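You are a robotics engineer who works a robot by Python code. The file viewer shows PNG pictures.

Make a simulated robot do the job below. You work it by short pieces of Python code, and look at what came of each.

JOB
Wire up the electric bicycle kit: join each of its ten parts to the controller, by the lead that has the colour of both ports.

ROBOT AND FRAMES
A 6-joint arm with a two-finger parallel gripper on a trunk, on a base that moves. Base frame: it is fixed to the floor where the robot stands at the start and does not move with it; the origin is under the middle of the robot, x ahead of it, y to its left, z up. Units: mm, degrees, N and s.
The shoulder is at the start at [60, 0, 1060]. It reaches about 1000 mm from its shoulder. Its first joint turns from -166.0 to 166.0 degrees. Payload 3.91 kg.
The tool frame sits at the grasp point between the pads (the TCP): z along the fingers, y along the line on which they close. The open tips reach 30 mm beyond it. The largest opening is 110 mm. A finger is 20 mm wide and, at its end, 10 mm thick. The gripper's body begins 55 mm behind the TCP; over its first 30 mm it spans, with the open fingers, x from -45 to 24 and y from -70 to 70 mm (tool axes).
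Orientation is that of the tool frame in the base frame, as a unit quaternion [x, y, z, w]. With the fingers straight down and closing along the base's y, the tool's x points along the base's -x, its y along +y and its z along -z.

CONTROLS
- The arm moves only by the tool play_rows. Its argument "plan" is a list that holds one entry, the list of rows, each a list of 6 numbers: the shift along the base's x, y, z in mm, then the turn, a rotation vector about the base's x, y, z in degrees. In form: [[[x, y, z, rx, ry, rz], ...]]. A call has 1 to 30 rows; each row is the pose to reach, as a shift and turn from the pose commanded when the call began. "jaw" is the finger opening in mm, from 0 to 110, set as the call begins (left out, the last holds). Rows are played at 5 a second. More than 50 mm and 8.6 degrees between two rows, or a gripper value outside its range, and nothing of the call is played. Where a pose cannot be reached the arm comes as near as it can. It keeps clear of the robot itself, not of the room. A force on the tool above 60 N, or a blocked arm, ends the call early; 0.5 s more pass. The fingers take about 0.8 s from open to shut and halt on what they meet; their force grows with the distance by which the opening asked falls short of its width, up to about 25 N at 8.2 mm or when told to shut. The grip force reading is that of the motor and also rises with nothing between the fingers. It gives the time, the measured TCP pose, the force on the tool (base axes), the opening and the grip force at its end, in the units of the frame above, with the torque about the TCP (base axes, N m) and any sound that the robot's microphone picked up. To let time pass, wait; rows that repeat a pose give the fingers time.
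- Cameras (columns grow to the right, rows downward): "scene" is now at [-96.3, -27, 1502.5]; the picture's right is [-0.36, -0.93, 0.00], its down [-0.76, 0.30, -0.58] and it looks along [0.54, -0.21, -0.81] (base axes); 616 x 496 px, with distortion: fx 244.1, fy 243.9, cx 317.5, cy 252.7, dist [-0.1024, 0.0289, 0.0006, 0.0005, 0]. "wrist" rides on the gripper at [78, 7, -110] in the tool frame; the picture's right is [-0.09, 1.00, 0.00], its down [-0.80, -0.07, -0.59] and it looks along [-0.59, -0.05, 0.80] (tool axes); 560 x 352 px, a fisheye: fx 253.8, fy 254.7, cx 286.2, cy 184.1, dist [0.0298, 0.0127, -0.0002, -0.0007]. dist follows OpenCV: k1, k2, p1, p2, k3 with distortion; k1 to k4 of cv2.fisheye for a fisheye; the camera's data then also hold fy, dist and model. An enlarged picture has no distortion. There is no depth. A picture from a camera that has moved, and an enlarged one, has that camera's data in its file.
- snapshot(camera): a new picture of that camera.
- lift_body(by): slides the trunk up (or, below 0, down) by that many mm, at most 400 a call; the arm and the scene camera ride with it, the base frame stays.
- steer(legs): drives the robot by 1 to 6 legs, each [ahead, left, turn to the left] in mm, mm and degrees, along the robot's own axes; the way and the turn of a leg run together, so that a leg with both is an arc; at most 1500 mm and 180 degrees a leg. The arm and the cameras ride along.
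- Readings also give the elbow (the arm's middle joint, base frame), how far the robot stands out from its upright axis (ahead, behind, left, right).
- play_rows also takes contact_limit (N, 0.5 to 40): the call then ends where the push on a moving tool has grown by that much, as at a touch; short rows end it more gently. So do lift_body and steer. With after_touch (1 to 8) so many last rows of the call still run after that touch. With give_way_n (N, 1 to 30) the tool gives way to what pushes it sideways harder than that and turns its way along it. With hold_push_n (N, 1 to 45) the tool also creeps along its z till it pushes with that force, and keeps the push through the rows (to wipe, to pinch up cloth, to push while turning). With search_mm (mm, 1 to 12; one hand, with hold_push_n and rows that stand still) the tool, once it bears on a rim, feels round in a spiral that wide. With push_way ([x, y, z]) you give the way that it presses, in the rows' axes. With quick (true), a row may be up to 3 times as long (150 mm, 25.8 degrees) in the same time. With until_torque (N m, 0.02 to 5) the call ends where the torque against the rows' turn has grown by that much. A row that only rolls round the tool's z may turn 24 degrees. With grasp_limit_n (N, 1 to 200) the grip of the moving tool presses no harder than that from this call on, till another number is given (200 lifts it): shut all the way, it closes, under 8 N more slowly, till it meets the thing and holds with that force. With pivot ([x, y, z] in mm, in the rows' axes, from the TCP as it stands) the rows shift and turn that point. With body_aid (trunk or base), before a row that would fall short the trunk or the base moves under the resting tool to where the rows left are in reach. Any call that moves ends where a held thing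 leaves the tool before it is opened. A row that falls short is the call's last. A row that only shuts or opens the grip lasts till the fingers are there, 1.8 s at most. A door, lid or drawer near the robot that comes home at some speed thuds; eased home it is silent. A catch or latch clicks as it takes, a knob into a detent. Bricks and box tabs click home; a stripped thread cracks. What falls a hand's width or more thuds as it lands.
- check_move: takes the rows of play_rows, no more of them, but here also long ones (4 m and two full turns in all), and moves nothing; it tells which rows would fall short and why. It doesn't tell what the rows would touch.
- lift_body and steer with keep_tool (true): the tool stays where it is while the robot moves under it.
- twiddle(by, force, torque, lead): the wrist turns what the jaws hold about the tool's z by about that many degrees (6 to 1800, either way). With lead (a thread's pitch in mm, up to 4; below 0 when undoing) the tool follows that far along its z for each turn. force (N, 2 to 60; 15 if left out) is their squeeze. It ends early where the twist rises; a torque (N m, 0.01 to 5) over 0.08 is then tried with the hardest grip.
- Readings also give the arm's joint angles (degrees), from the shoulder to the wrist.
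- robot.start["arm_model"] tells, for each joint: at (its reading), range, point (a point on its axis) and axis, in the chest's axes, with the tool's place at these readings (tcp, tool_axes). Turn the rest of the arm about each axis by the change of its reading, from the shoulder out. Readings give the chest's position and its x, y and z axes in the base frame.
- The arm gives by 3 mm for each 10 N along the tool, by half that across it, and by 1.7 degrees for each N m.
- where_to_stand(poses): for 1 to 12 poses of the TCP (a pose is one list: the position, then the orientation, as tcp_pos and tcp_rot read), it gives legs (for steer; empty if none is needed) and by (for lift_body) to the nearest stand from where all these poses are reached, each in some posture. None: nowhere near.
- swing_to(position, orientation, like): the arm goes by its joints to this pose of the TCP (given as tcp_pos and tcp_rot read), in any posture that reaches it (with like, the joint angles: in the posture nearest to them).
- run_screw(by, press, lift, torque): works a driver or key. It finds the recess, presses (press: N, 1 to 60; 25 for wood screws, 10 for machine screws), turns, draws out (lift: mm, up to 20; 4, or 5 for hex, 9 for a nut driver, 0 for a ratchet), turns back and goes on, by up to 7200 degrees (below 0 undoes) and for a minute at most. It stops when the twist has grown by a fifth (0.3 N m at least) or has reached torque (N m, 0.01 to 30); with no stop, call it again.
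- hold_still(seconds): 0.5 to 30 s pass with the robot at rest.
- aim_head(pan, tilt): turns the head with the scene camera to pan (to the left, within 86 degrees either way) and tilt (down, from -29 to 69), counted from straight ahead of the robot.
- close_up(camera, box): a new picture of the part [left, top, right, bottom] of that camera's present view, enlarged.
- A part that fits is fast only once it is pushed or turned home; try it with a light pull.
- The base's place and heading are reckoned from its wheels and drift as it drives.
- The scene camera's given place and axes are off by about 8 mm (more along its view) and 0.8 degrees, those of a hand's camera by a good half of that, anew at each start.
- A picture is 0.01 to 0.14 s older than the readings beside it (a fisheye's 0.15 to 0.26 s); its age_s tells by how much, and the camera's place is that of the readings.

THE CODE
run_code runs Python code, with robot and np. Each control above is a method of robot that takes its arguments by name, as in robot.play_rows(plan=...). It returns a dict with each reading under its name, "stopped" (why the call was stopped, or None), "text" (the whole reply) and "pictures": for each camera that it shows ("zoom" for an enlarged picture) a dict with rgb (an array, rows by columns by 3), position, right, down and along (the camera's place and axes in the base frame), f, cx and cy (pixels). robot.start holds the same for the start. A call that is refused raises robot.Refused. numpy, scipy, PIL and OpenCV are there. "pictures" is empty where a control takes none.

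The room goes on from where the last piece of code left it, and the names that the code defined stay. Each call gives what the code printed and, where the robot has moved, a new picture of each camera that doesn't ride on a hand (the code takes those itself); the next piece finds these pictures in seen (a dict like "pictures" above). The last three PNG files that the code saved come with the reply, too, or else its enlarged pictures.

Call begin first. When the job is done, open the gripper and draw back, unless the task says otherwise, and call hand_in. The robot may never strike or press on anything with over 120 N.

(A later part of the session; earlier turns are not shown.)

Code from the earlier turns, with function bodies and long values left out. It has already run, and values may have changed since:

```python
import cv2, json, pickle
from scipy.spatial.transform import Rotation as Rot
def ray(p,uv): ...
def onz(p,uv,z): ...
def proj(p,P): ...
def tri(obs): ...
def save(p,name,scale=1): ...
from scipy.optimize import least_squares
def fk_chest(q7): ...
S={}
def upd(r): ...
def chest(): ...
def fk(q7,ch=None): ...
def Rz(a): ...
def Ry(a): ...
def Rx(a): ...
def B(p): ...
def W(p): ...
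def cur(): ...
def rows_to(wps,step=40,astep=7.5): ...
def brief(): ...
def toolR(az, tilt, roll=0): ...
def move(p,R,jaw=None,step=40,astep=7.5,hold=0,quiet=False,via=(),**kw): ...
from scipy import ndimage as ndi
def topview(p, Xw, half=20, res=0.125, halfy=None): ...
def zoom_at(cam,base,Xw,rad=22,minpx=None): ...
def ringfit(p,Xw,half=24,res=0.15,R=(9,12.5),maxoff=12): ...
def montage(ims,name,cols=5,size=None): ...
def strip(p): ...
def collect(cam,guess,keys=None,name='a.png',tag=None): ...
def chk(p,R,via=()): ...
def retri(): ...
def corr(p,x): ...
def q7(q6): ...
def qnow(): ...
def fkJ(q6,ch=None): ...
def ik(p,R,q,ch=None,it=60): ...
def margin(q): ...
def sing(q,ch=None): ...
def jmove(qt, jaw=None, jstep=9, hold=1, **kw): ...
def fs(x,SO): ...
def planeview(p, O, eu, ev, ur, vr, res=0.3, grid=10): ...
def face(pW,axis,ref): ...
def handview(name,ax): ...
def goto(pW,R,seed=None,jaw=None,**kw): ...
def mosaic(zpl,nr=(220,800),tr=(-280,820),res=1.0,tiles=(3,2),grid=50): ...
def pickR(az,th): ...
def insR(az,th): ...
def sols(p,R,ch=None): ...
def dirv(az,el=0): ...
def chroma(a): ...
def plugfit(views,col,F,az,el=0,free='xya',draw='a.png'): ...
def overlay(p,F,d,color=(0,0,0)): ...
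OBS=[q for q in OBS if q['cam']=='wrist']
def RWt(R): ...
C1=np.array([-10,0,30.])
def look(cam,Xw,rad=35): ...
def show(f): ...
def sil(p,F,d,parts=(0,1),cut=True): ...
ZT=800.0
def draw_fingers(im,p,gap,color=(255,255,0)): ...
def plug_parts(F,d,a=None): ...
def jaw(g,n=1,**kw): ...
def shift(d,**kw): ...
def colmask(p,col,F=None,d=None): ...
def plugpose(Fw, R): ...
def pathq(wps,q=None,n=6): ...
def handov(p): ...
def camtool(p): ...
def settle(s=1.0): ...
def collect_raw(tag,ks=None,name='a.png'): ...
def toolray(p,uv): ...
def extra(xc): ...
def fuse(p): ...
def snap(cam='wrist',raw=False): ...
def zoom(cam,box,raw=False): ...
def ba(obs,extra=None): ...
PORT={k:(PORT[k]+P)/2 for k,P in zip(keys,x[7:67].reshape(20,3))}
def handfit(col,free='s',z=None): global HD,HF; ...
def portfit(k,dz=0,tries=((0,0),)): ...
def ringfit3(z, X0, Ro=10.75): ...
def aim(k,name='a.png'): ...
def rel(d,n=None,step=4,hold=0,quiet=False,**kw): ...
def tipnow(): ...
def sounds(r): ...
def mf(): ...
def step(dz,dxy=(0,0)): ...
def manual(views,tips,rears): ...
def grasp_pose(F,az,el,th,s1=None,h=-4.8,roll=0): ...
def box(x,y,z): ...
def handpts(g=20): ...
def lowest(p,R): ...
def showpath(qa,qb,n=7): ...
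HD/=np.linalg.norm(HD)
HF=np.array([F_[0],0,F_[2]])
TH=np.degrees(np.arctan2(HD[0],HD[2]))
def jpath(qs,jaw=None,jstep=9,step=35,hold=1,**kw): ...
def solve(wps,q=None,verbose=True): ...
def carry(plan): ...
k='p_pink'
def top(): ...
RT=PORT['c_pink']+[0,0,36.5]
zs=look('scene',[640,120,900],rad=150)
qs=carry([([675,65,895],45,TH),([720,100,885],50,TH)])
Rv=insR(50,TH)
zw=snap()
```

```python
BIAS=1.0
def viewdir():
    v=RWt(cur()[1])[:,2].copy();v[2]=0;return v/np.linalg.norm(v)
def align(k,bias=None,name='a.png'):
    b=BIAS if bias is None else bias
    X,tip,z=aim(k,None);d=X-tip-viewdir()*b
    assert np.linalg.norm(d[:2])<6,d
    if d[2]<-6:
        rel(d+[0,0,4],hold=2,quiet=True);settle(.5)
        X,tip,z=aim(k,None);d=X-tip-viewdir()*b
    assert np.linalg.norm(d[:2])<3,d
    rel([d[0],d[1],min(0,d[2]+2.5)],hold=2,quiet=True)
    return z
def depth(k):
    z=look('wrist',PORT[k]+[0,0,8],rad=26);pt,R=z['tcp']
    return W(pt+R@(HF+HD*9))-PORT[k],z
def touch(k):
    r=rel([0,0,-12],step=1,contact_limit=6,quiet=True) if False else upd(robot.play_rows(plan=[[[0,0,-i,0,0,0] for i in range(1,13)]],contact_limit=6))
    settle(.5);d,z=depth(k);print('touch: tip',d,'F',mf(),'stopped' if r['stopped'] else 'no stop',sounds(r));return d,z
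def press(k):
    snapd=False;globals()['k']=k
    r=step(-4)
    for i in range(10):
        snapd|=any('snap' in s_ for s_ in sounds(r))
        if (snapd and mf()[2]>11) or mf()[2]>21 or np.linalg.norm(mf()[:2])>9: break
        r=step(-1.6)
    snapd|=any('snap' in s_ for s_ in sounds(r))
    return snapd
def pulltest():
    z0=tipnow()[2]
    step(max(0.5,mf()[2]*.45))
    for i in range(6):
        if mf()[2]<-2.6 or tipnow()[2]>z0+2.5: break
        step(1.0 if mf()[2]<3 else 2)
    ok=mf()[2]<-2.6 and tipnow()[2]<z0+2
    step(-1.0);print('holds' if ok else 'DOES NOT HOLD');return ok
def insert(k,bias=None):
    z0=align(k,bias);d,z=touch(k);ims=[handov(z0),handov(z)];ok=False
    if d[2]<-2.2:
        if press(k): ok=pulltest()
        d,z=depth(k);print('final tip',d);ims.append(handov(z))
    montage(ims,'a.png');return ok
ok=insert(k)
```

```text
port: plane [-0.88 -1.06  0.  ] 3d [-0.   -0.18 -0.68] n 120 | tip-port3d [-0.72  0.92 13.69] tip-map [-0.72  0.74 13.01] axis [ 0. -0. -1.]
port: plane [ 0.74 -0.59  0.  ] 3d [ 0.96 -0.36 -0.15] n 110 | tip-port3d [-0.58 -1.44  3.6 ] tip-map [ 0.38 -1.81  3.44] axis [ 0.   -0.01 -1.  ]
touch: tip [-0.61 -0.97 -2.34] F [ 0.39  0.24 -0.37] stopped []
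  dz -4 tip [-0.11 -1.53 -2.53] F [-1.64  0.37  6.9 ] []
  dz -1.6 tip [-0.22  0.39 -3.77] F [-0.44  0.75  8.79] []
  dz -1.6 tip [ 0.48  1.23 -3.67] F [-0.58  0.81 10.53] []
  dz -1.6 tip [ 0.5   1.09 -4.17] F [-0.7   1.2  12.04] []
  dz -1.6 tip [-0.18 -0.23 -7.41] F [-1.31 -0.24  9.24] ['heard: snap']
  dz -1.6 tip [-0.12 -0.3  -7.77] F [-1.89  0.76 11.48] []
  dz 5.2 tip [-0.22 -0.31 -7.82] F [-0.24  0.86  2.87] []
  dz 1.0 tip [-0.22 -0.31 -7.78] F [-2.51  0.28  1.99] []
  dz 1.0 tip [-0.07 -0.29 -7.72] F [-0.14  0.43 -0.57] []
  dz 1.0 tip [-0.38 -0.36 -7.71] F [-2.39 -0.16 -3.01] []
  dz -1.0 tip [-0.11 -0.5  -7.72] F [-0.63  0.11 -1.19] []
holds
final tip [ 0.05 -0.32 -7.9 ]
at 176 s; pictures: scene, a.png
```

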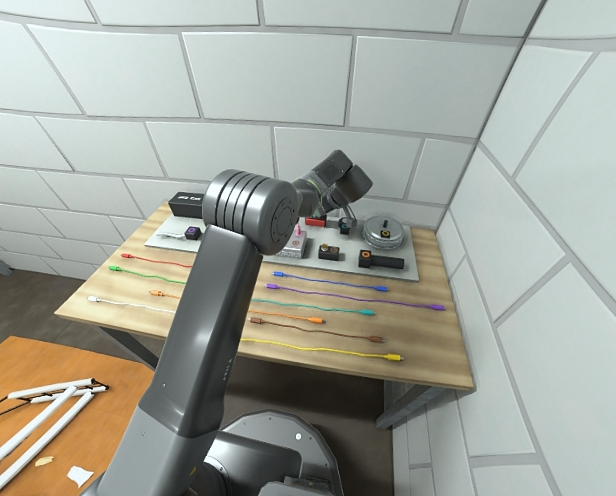

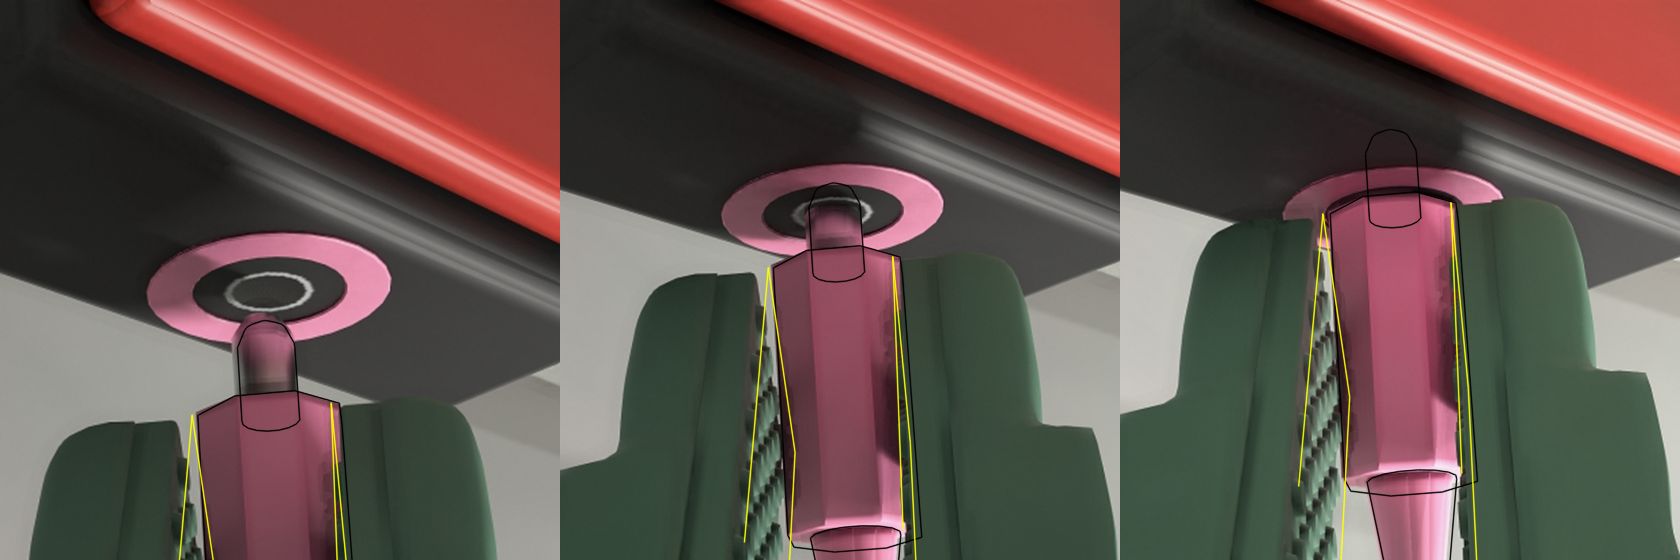

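```python
def release(back=70,g=19):
    jaw(g,2);zt=RWt(cur()[1])[:,2]
    r=rel(-zt*back,step=12,quiet=True);brief()
release()
rel([-40,-15,70],step=25)
zw=snap();save(zw,'b.png',2)
PARK=ik(B([330,560,1080]),toolR(0,0,0),[44,27,70,0,85,44])[0]
qs=solve([([560,120,1080],toolR(30,10))])+[PARK]
showpath(qs[0],PARK,5)
jpath(qs);settle(.5)
zs=look('scene',[660,250,880],rad=170);save(zs,'c.png',1.6)
```

```text
t 176.9 W [732.56 132.11 881.7 ] F [ 0.2 -0.5  0. ] gap 19.3 gf 0.1 q [103.1  62.   33.7  37.8  68.9 -73.2] stop: None
t 178.6 W [704.13  97.09 934.3 ] F [ 0.1  0.6 -0.5] gap 19.3 gf 0.0 q [106.4  56.9  35.2  37.7  73.8 -73.6] stop: None
t 179.8 W [ 664.22   84.38 1006.7 ] F [-0.5 -0.5  0.2] gap 19.3 gf 0.0 q [108.6  49.6  37.8  37.4  78.9 -72.4] stop: None
[ 98.  35.  49.   6.  88. -38.] sing 91 lowz 976 maxn 699
[ 98.  35.  49.   6.  88. -38.] tcp [ 560.  120. 1080.] low [ 566.   99. 1049.] maxn 602 wrist [ 540.  108. 1213.] sing 98
[ 83.  31.  55.   5.  88. -16.] tcp [ 543.  261. 1081.] low [ 545.  240. 1049.] maxn 589 wrist [ 531.  248. 1215.] sing 103
[69. 28. 60.  3. 88.  5.] tcp [ 495.  385. 1082.] low [ 492.  364. 1050.] maxn 542 wrist [ 488.  375. 1216.] sing 109
[55. 24. 65.  1. 89. 27.] tcp [ 421.  486. 1082.] low [ 414.  465. 1051.] maxn 468 wrist [ 419.  481. 1216.] sing 114
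[40. 21. 70. -0. 89. 49.] tcp [ 330.  560. 1080.] low [ 340.  539. 1050.] maxn 375 wrist [ 330.  560. 1215.] sing 118
t 185.5 W [ 327.77  559.11 1081.  ] F [ 0.2 -0.1  0.4] gap 19.3 gf 0.1 q [40.1 20.7 70.1 -0.5 89.1 49.2] stop: None
at 186 s; pictures: scene, b.png, c.png
```

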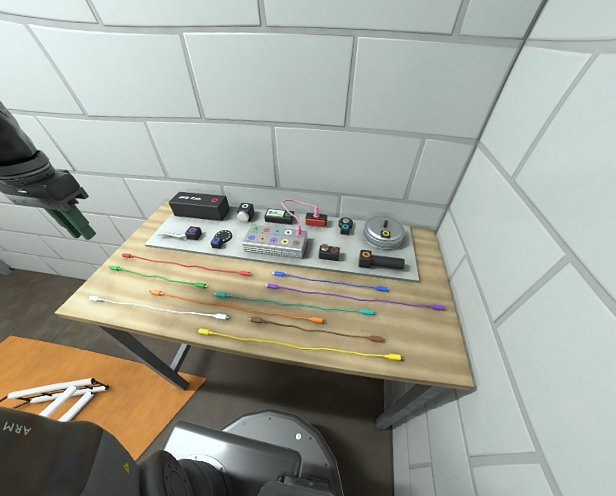

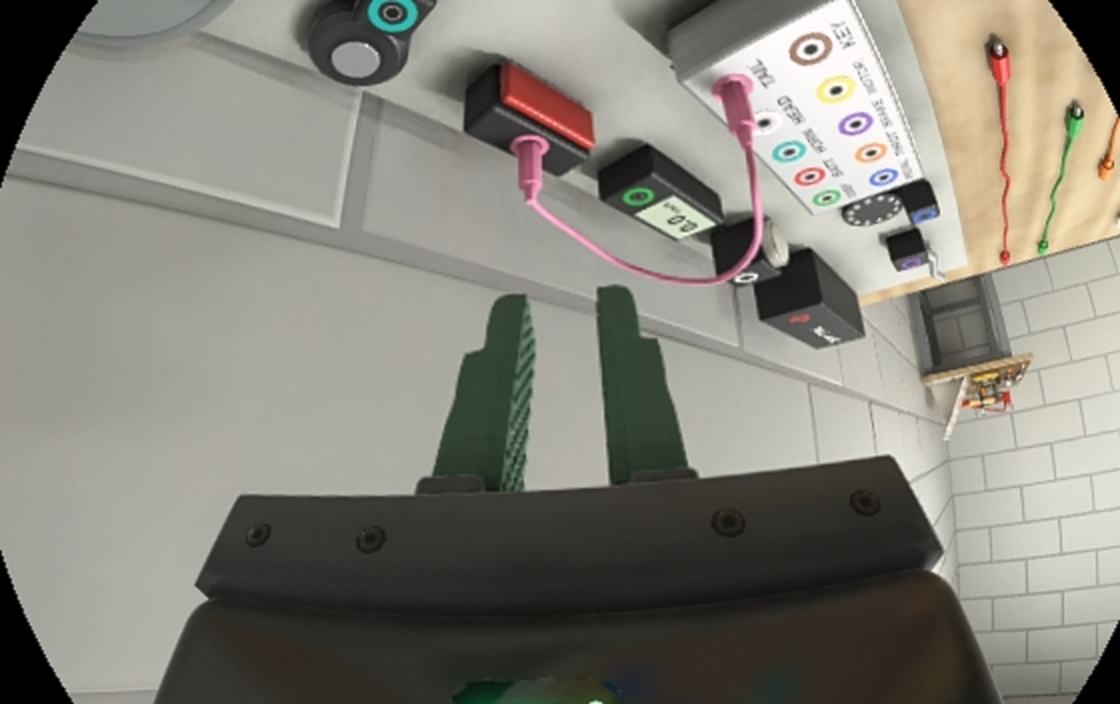

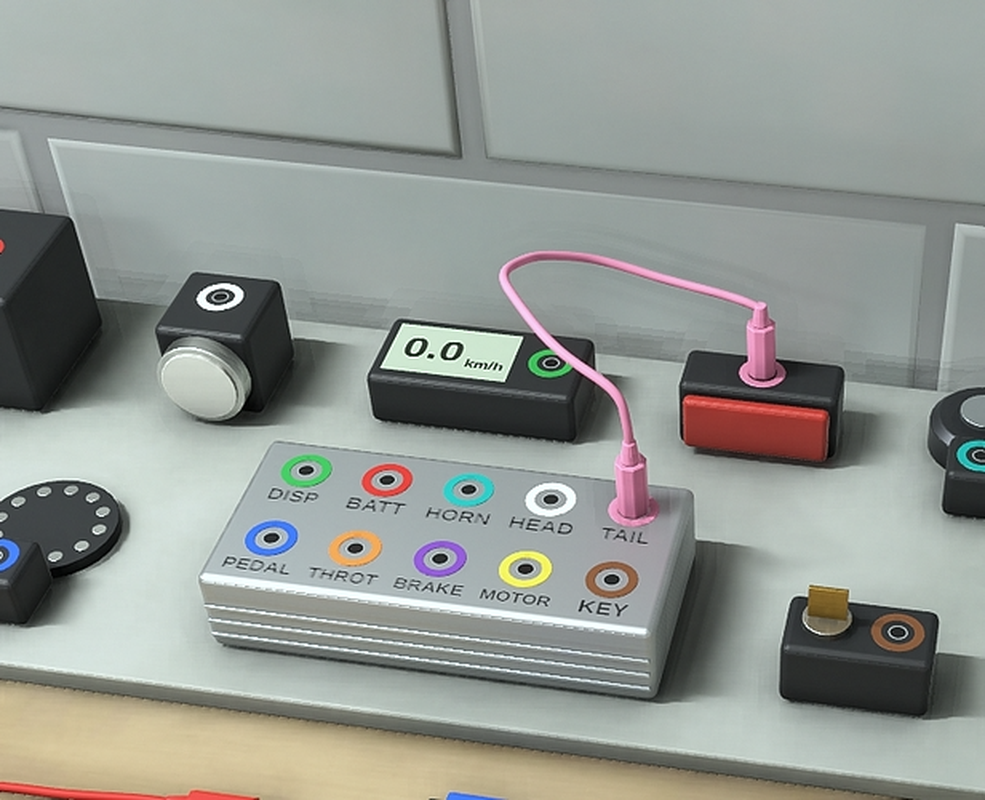

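```python
def cablefit(views,col,A,Bq,L,init,N=16,draw='a.png'):
    DT=[]
    for p in views:
        m=colmask(p,col)>0;DT.append(ndi.distance_transform_edt(~m)-ndi.distance_transform_edt(m)*.5)
    pts=np.array([A]+list(init)+[Bq],float);sl=np.r_[0,np.cumsum(np.linalg.norm(np.diff(pts,axis=0),axis=1))]
    X0=np.stack([np.interp(np.linspace(0,sl[-1],N+1),sl,pts[:,i]) for i in range(3)],1)
    def full(x): return np.r_[[A],x.reshape(-1,3),[Bq]]
    def f(x):
        X=full(x);Y=np.r_[X,(X[1:]+X[:-1])/2];e=[]
        for p,D in zip(views,DT):
            uv=proj(p,B(Y));mm=np.linalg.norm(B(Y)-p['position'],axis=1)/p['f']
            e.append(np.maximum(ndi.map_coordinates(D,[uv[:,1],uv[:,0]],order=1,mode='nearest')+1,0)*mm*.5)
        return np.r_[np.concatenate(e),(np.linalg.norm(np.diff(X,axis=0),axis=1)-L/N)*.7,np.diff(X,2,axis=0).ravel()*.15]
    s=least_squares(f,X0[1:-1].ravel(),loss='soft_l1',f_scale=3,diff_step=None,max_nfev=60);X=full(s.x);ims=[]
    for p in views:
        im=p['rgb'].copy()
        for u in proj(p,B(X)): cv2.circle(im,(int(u[0]),int(u[1])),2,(0,0,0),-1)
        ims.append(im)
    if draw: montage(ims,draw)
    return X
CAB={}
CAB['pink']=cablefit([zs,zw],'pink',PORT['c_pink']+[0,0,37],PORT['p_pink']+[0,0,37],260,[[640,190,915],[690,245,945],[730,220,930]])
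print(CAB['pink'].round(0))
```

```text
[[637. 187. 889.]
 [642. 194. 902.]
 [648. 206. 913.]
 [655. 219. 919.]
 [663. 232. 922.]
 [675. 243. 923.]
 [688. 252. 921.]
 [703. 257. 918.]
 [718. 258. 913.]
 [733. 253. 908.]
 [744. 243. 902.]
 [752. 229. 897.]
 [755. 214. 893.]
 [755. 198. 889.]
 [754. 182. 887.]
 [750. 166. 886.]
 [747. 151. 885.]]
at 186 s; pictures: a.png
```

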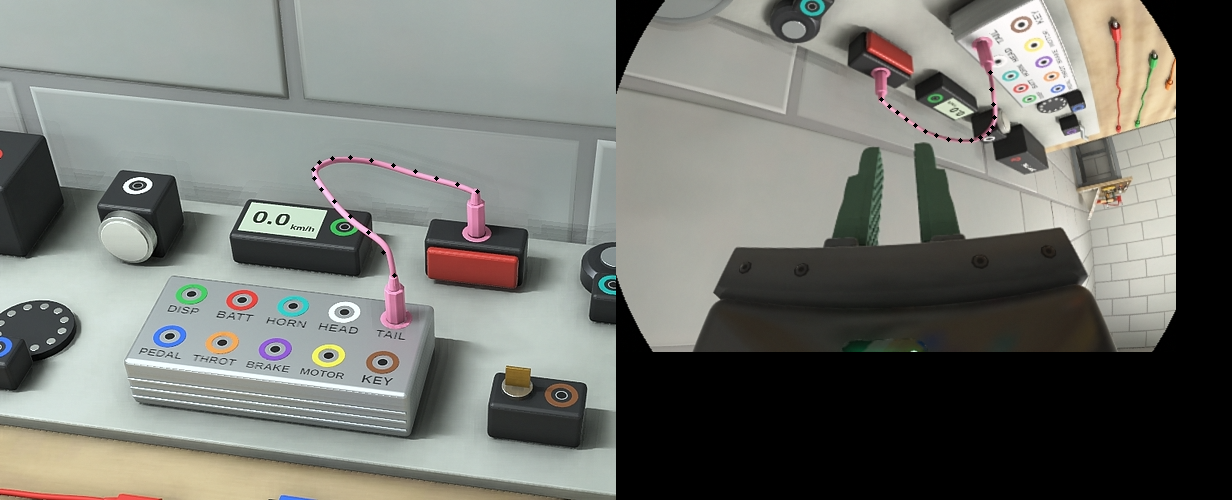

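```python
LEADS={'red':([479,725],[482,315]),'green':([421,725],[415,422]),'orange':([365,538],[372,78]),'white':([309,705],[333,322]),'blue':([500,216],[501,-88]),'purple':([453,224],[465,-242]),'teal':([398,352],[417,-50]),'brown':([342,230],[346,-74]),'yellow':([285,347],[308,-117])}
ims=[]
for col,(l,r_) in LEADS.items():
    for P,sg in ((l,-1),(r_,1)):
        z=look('scene',[P[0],P[1]+sg*25,806],rad=45)
        ims.append(planeview(z,B([P[0],P[1]+sg*25,806]),B([0,-1,0]),B([-1,0,0]),(-55,55),(-20,20),res=0.2,grid=0))
montage(ims,'a.png',cols=2)
AP=(CAB['pink'][7]+CAB['pink'][8])/2
Rg=toolR(0,22);G=np.array([0,0,20.])
qs=solve([([560,300,1060],toolR(0,15)),(AP-RWt(Rg)@G+[-25,0,65],Rg)])
jpath(qs,jaw=30);settle(.5)
zw=snap();zs=look('scene',[690,220,900],rad=120)
X=cablefit([zs,zw],'pink',CAB['pink'][0],CAB['pink'][-1],260,CAB['pink'][1:-1],draw='b.png');print(X.round(0))
```

```text
[77. 30. 62. -3. 73. 13.] sing 101 lowz 1028 maxn 588
[83. 45. 49. -3. 64.  7.] sing 88 lowz 967 maxn 699
t 190.7 W [678.85 259.57 998.8 ] F [-0.1 -0.6 -0.5] gap 30.3 gf 0.1 q [82.7 44.7 49.4 -2.5 64.2  7.3] stop: None
[[637. 187. 889.]
 [642. 193. 904.]
 [647. 204. 914.]
 [653. 217. 921.]
 [661. 231. 924.]
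 [672. 242. 926.]
 [686. 251. 924.]
 [701. 256. 920.]
 [716. 256. 915.]
 [730. 252. 909.]
 [742. 242. 903.]
 [750. 229. 898.]
 [754. 214. 894.]
 [755. 198. 890.]
 [754. 182. 888.]
 [751. 166. 887.]
 [747. 151. 885.]]
at 191 s; pictures: scene, a.png, b.png
```

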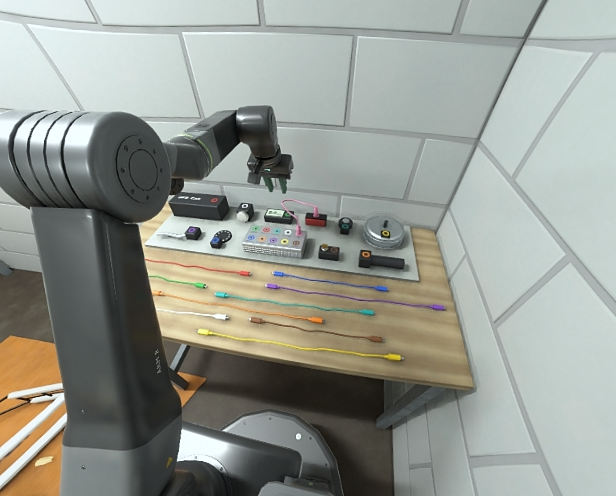

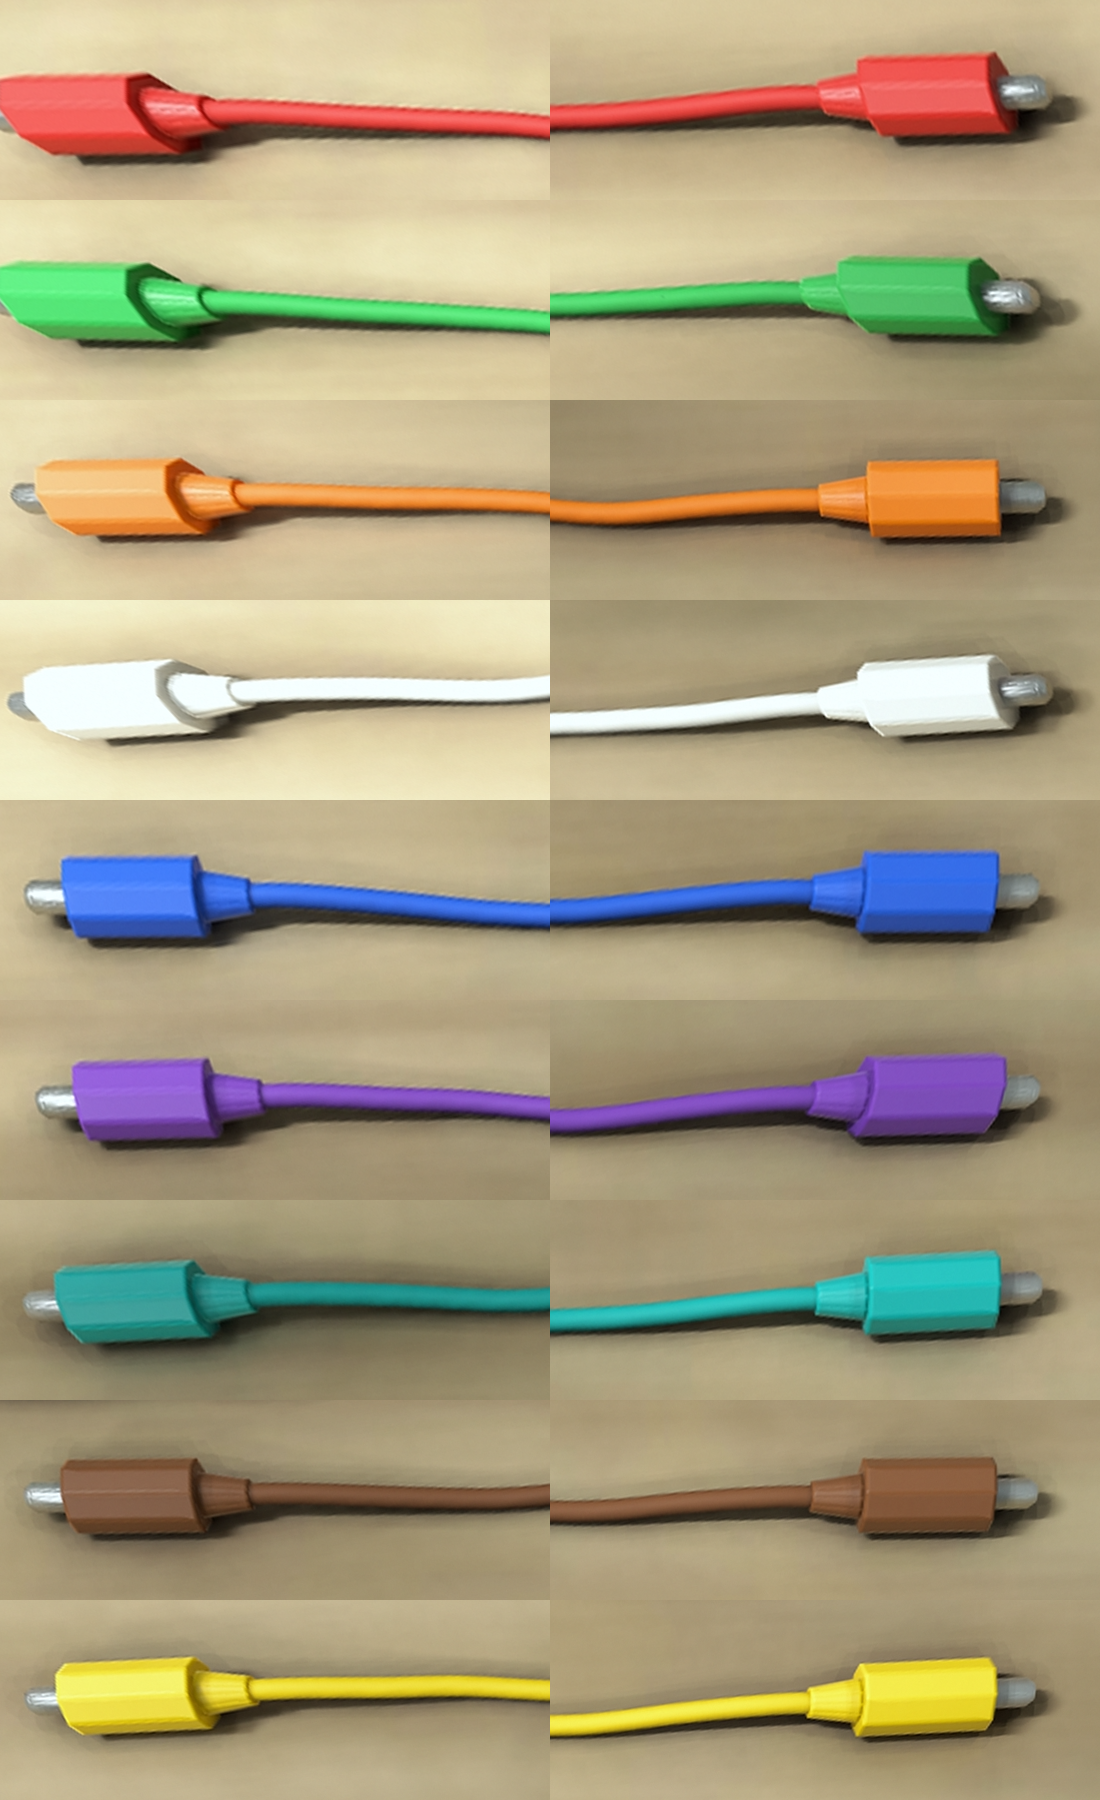

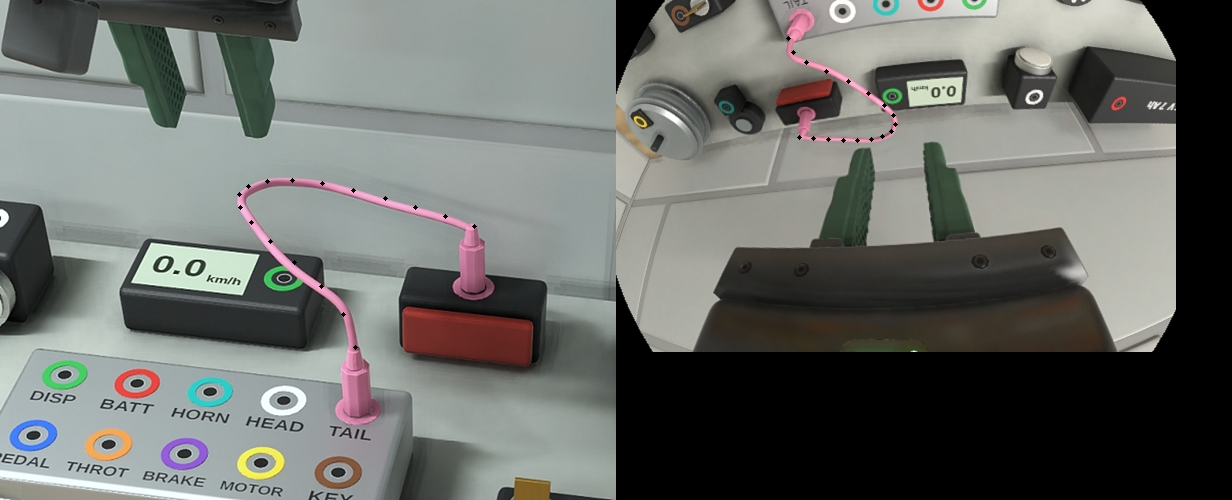

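```python
AP=(X[7]+X[8])/2;G=np.array([0,0,17.])
move(AP-RWt(Rg)@G,Rg,step=15,hold=1)
jaw(2.5,3)
z=look('wrist',AP,rad=30);save(z,'a.png')
A_,B_=X[0],X[-1];u=(B_-A_)/np.linalg.norm(B_-A_);base=A_+u*((AP-A_)@u);rad=AP-base
side=np.cross([0,0,1],u);a0=np.degrees(np.arctan2(rad[2],rad@side));rr=np.linalg.norm(rad);print(base,a0,rr)
arc=[base+(side*np.cos(np.radians(a))+np.array([0,0,1])*np.sin(np.radians(a)))*(rr-4) for a in np.linspace(a0,160,11)[1:]]
for o in pathq([(P-RWt(Rg)@G,Rg) for P in arc],n=1): print(o)
```

```text
t 192.7 W [700.94 256.07 931.4 ] F [-0.3  0.2 -0.1] gap 30.3 gf 0.2 q [83.1 50.4 49.9 -3.  58.   7.2] stop: None
t 193.9 W [700.86 256.49 931.6 ] F [ 0.  -0.2  0.2] gap 3.5 gf 3.5 q [83.1 50.4 49.8 -3.  58.1  7.2] stop: None
[679.83 172.61 887.78] 18.655652142354924 93.43285505043825
(array([84., 49., 50., -2., 60.,  6.]), True, 88, 48)
(array([85., 47., 49., -2., 61.,  5.]), True, 88, 47)
(array([87., 46., 49., -1., 63.,  3.]), True, 88, 47)
(array([88., 45., 49., -0., 63.,  1.]), True, 89, 47)
(array([90., 44., 50.,  0., 63., -1.]), True, 90, 48)
(array([92., 44., 51.,  1., 63., -3.]), True, 91, 49)
(array([94., 44., 52.,  2., 62., -6.]), True, 92, 50)
(array([96., 44., 54.,  3., 60., -7.]), True, 93, 52)
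(array([97., 45., 56.,  3., 58., -9.]), True, 93, 54)
(array([ 98.,  45.,  57.,   4.,  55., -10.]), True, 93, 55)
at 194 s; pictures: scene, a.png
```

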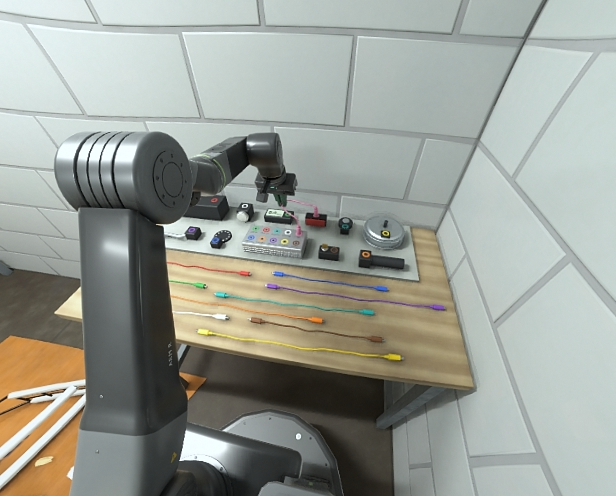

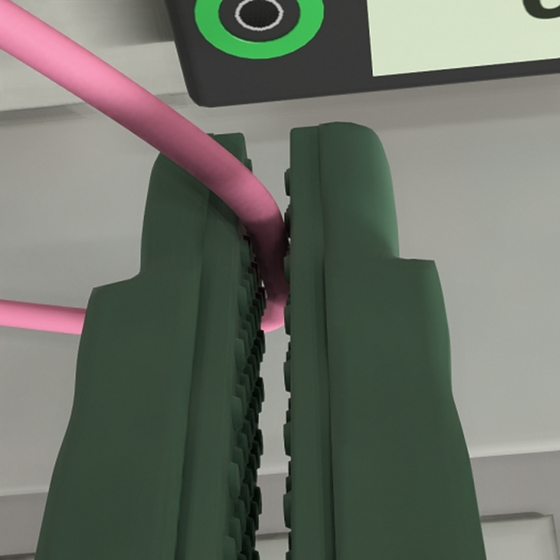

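```python
r=move(arc[-1]-RWt(Rg)@G,Rg,via=[(B(P-RWt(Rg)@G),Rg) for P in arc[:-1]],step=12,contact_limit=6)
jaw(16,2)
rel(-RWt(Rg)[:,2]*70,step=15,hold=2);settle(1)
zw=snap();save(zw,'b.png',2)
jpath(solve([([560,200,1070],toolR(0,10))])+[PARK]);settle(.5)
zs=look('scene',[660,200,880],rad=170)
X0=[[640,170,920],[655,90,920],[720,100,900]]
CAB['pink']=cablefit([zs,zw],'pink',CAB['pink'][0],CAB['pink'][-1],260,X0,draw='a.png');print(CAB['pink'].round(0))
```

```text
t 203.2 W [647.5   90.84 936.1 ] F [ 0.7 -0.2 -0.1] gap 3.5 gf 3.7 q [ 98.2  45.6  57.    4.   55.5 -10.6] stop: None
t 204.3 W [647.3   90.73 936.3 ] F [ 0.1 -0.3  0.2] gap 16.0 gf 0.1 q [ 98.2  45.6  56.9   4.   55.6 -10.6] stop: None
t 205.8 W [625.69  99.27 987.3 ] F [ 19.3  -3.1 -23.6] gap 18.7 gf 6.9 q [ 98.2  39.9  57.6   4.3  60.7 -10.3] stop: None
[88. 31. 57. -0. 81.  1.] sing 95 lowz 956 maxn 647
t 211.9 W [ 327.47  553.46 1090.3 ] F [-0.2  0.   0.1] gap 15.8 gf 0.0 q [40.5 20.  69.5 -0.5 90.7 48.6] stop: None
[[637. 187. 889.]
 [624. 177. 892.]
 [621. 170. 906.]
 [630. 154. 917.]
 [637. 140. 925.]
 [637. 128. 934.]
 [632. 126. 949.]
 [630. 128. 963.]
 [642. 130. 952.]
 [653. 132. 940.]
 [664. 133. 928.]
 [676. 135. 916.]
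 [688. 136. 905.]
 [701. 138. 895.]
 [716. 140. 888.]
 [731. 144. 883.]
 [747. 151. 885.]]
at 212 s; pictures: scene, b.png, a.png
```

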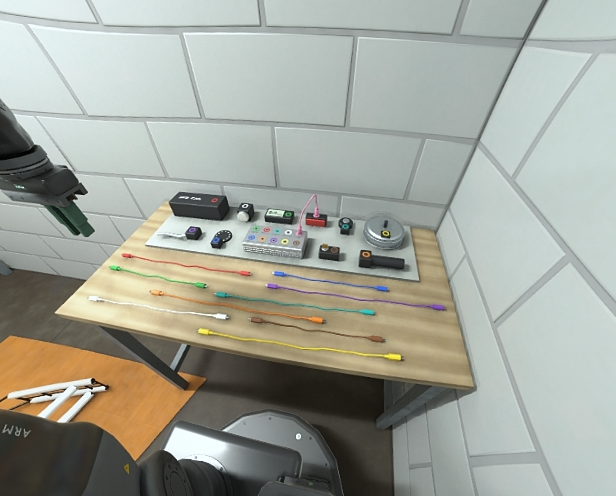

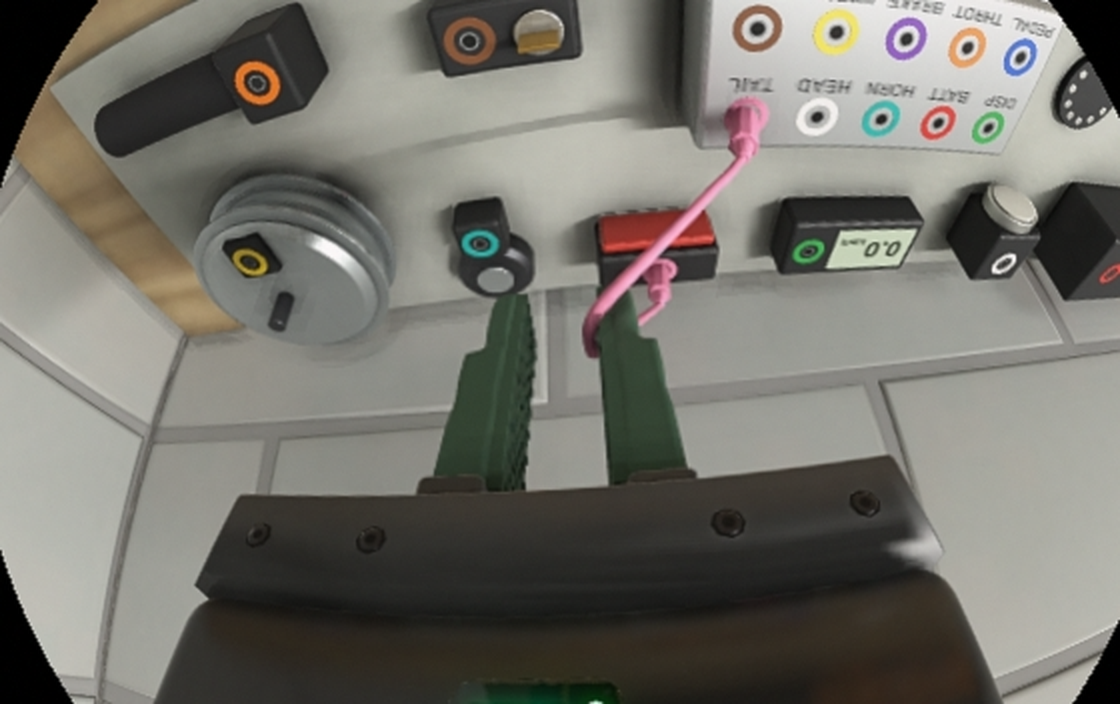

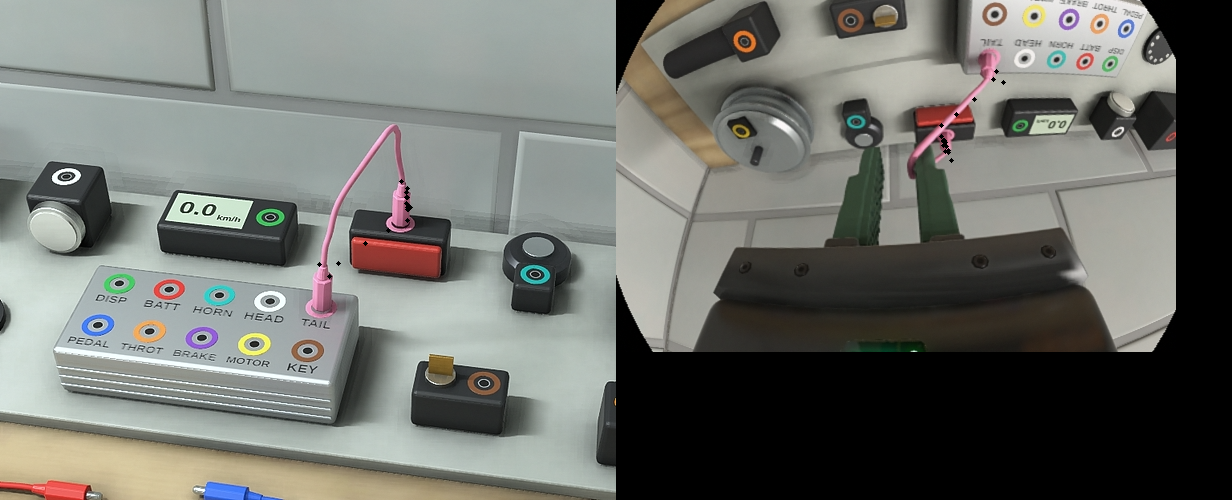

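```python
print(r['text'][-200:])
def seat(k,cam='scene'):
    z=look(cam,PORT[k]+[0,0,14],rad=30);im=z['rgb'].copy()
    for P in plug_parts(PORT[k]+[0,0,0.8],np.array([0,0,-1.]))[:2]:
        h=cv2.convexHull((proj(z,B(P))*16).round().astype(np.int32));cv2.polylines(im,[h],True,(0,0,0),1,cv2.LINE_AA,4)
    return im,z
ims=[]
for k in ('c_pink','p_pink'):
    im,z=seat(k);ims.append(im)
    f=plugfit([z],'pink',PORT[k]+[0,0,.8],0,-90,free='z',draw=None);print(k,f['F']-PORT[k],f['score'])
montage(ims,'a.png')
o=collect('scene',PORT,keys=['c_brown','c_green','p_teal','p_green','p_red','p_orange'],tag='s3',name='b.png');OBS=[q for q in OBS if q['cam']=='wrist']
for q in o: print(q['k'],q['X']-PORT[q['k']])
```

```text
.2]
stands out: [280.0, 280.0, 280.0, 697.0]
chest position: [141.6, 129.7, 921.5]
chest axes: [[0.826, 0.5637, 0.0009], [-0.5637, 0.826, 0.0022], [0.0005, -0.0023, 1.0]]
head pan, tilt: [-80.1, 46.1]
c_pink [ 0.    0.   -6.12] 0.9038992593261502
p_pink [ 0.    0.   -3.88] 0.9182648157578628
c_brown [-0.37 -0.08  0.  ]
c_green [-0.51  0.1   0.  ]
p_teal [-0.36  0.17  0.  ]
p_green [-0.22  0.18  0.  ]
p_red [-0.55 -0.18  0.  ]
p_orange [-0.29  0.24  0.  ]
at 212 s; pictures: a.png, b.png
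```

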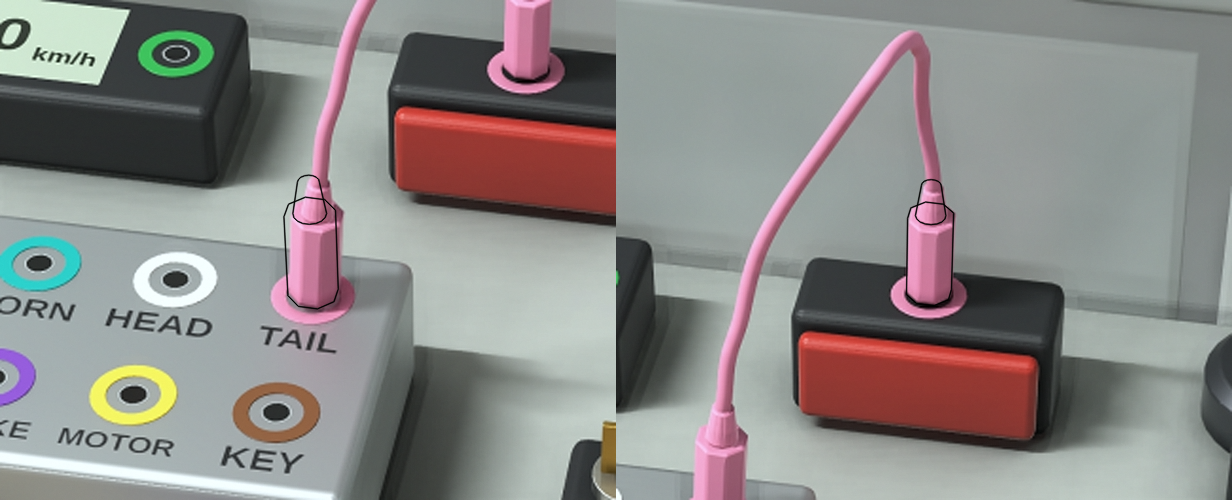

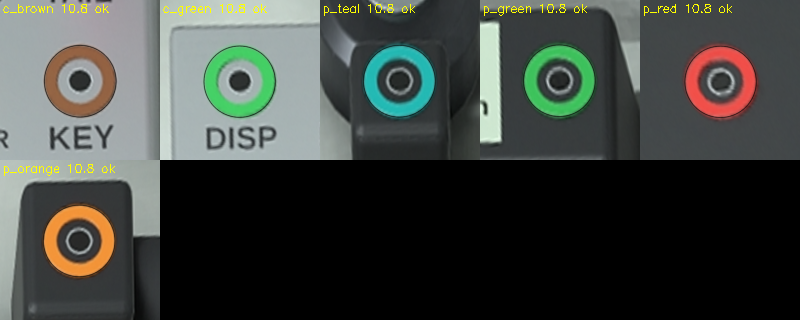

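```python
def guard(r):
    if r['stopped'] or np.linalg.norm(S['force'])>6:
        print('GUARD',r['stopped'],S['force'],sounds(r));raise RuntimeError('guard')
    return r
def release(back=70,g=19):
    jaw(g,2);zt=RWt(cur()[1])[:,2]
    guard(rel(-zt*back,step=5,contact_limit=4))
def hover_flat(col,F,az,th=35,g=22,high=110):
    zs=look('scene',np.array(F,float)-dirv(az)*13,rad=45)
    f=plugfit([zs],col,F,az,draw=None);show(f)
    p,R=grasp_pose(f['F'],f['az'],0,th,h=-5.2)
    ph=p-RWt(R)[:,2]*22+[0,0,16]
    seed=[60,50,85,-42,81,-35] if dirv(az)[1]<0 else [95,40,95,55,70,45]
    qg,ok=ik(B(ph+[0,0,high]),R,seed);assert ok
    return f,ph,R,qg
def refine_flat(col,f,th=35):
    settle(.5);zw=look('wrist',f['F']-dirv(f['az'])*13,rad=32)
    f2=plugfit([zw],col,f['F'],f['az'],draw=None);show(f2)
    assert f2['score']>.5 and np.linalg.norm(f2['F']-f['F'])<6
    return f2
def grab_flat(col,f,th=35):
    global HF,HD,TH
    p,R=grasp_pose(f['F'],f['az'],0,th,h=-5.2)
    move(p+[0,0,14],R,hold=2,quiet=True)
    f=refine_flat(col,f);pt,Rt=f['ims'] and look('wrist',f['F'])['tcp']
    p,R=grasp_pose(f['F'],f['az'],0,th,h=-5.2);d=p-W(pt);print('corr',d)
    rel([d[0],d[1],-3],hold=1,quiet=True)
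    r=upd(robot.play_rows(plan=[[[0,0,-i,0,0,0] for i in np.arange(1,17.)]],contact_limit=2.5));settle(.5)
    zw=look('wrist',f['F']-dirv(f['az'])*13,rad=30);pt,Rt=zw['tcp'];zc=W(pt+Rt@C1)[2];print('corner z',zc,bool(r['stopped']))
    assert r['stopped'] and abs(zc-ZT)<2.5
    F=f['F'].copy();F[2]=zc+6.0
    f2=plugfit([zw],col,F,f['az'],draw=None);show(f2)
    HF=Rt.T@(B(f2['F'])-pt);HD=Rt.T@B(dirv(f2['az']));print('in hand',HF,HD)
    assert abs(HF[1])<2.5
    HF[1]=0;HD[1]=0;HD/=np.linalg.norm(HD);TH=np.degrees(np.arctan2(HD[0],HD[2]))
    jaw(0,3);assert 10<S['finger_gap']<13.2
    rel(dirv(f['az'])*-4+[0,0,35],step=8,hold=1);settle(.5)
    xx,(F_,d_),z=handfit(col,'sy');print('slip',xx);HF=np.array([F_[0],0,F_[2]])
    print('finger end above the face',(HF-[10,0,30])@HD,'TH',TH)
    montage([draw_fingers(f2['ims'][0],zw,22),handov(z)],'a.png')
col='green'
f,ph,R,qg=hover_flat(col,[415,408,806],-90)
showpath(qnow(),qg,4)
jpath([qg],jaw=22);move(ph,R,hold=1)
f=refine_flat(col,f)
grab_flat(col,f)
```

```text
{'F': array([415.52, 414.55, 806.  ]), 'az': -90.82, 'el': 0.0, 'score': 0.79}
[40. 20. 70. -0. 91. 49.] tcp [ 330.  553. 1090.] low [ 320.  574. 1060.] maxn 375 wrist [ 329.  555. 1225.] sing 119
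[ 41.  28.  70. -12.  96.  19.] tcp [ 364.  522. 1038.] low [ 362.  534. 1002.] maxn 417 wrist [ 365.  565. 1165.] sing 122
[ 42.  37.  71. -24. 101. -10.] tcp [392. 491. 997.] low [379. 489. 961.] maxn 454 wrist [ 395.  573. 1104.] sing 125
[ 43.  45.  72. -35. 105. -39.] tcp [416. 468. 965.] low [437. 448. 939.] maxn 474 wrist [ 418.  578. 1042.] sing 129
t 215.9 W [413.52 469.4  967.2 ] F [ 0.3 -1.   0. ] gap 21.9 gf 0.0 q [ 43.   44.9  72.6 -35.3 105.3 -38.6] stop: None
t 217.3 W [416.01 465.46 852.7 ] F [-0.2 -0.7 -1.4] gap 21.9 gf 0.1 q [ 43.2  53.8  76.8 -34.3  94.5 -31.2] stop: None
{'F': array([416.11, 413.44, 806.  ]), 'az': -90.59, 'el': 0.0, 'score': 0.94}
{'F': array([415.66, 413.66, 806.  ]), 'az': -90.68, 'el': 0.0, 'score': 0.93}
corr [  0.39  -0.54 -13.9 ]
corner z 800.1571398648391 True
{'F': array([415.24, 413.77, 806.16]), 'az': -90.55, 'el': 0.0, 'score': 0.94}
in hand [ 4.69  0.65 40.5 ] [ 0.57 -0.    0.82]
t 224.4 W [416.66 448.77 826.2 ] F [-0.5 -0.2  0.2] gap 11.3 gf 24.8 q [ 44.6  55.4  79.3 -35.1  90.6 -29.7] stop: None
t 225.9 W [418.7  453.08 860.  ] F [ 0.1 -0.4 -0.1] gap 11.3 gf 25.0 q [ 44.3  52.5  78.1 -35.   94.  -31.8] stop: None
slip [-0.53 -0.45]
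finger end above the face 5.026399591026912 TH 35.03325662830739
at 227 s; pictures: scene, a.png
```

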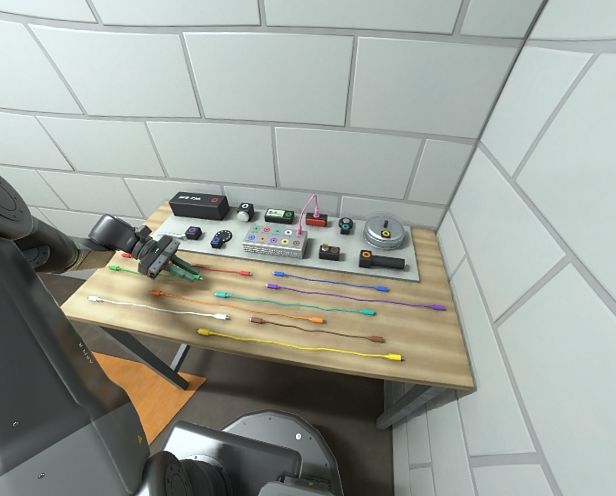

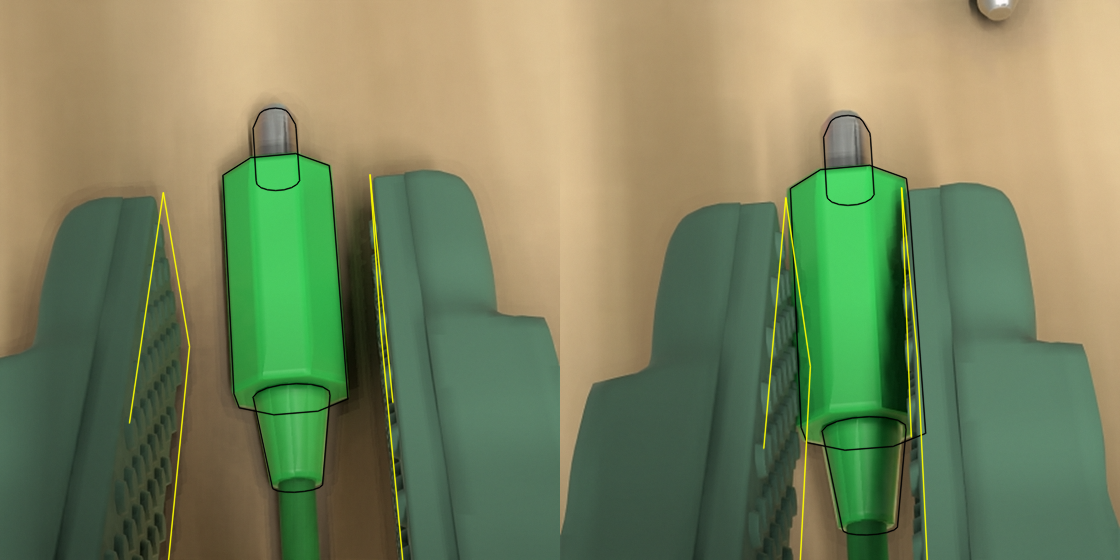

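```python
qs=carry([([415,425,870],90,-20),([415,400,875],90,TH),([415,245,875],80,TH)])
jpath(qs[:2],step=25);settle(.5)
zs=look('scene',[430,500,850],rad=170);save(zs,'b.png',1.3)
jpath(qs[2:],step=20);settle(.5)
zs=look('scene',[430,380,850],rad=170);save(zs,'c.png',1.3)
```

```text
[ 52.  35.  84. -16.  74. -46.] sing 114 lowz 834 maxn 476
[  81.   28.   89.   39.   64. -100.] sing 110 lowz 854 maxn 473
[ 102.   28.   89.   38.   69. -108.] sing 110 lowz 880 maxn 475
t 230.5 W [413.96 379.37 910.  ] F [ 0.1 -0.1  0.1] gap 11.3 gf 24.6 q [  81.4   28.    89.    39.4   63.5 -100.3] stop: None
t 233.3 W [409.43 225.06 910.4 ] F [ 0.1  0.9 -0.6] gap 11.3 gf 24.9 q [ 101.3   28.    89.4   37.7   68.9 -108.2] stop: None
at 234 s; pictures: scene, b.png, c.png
```

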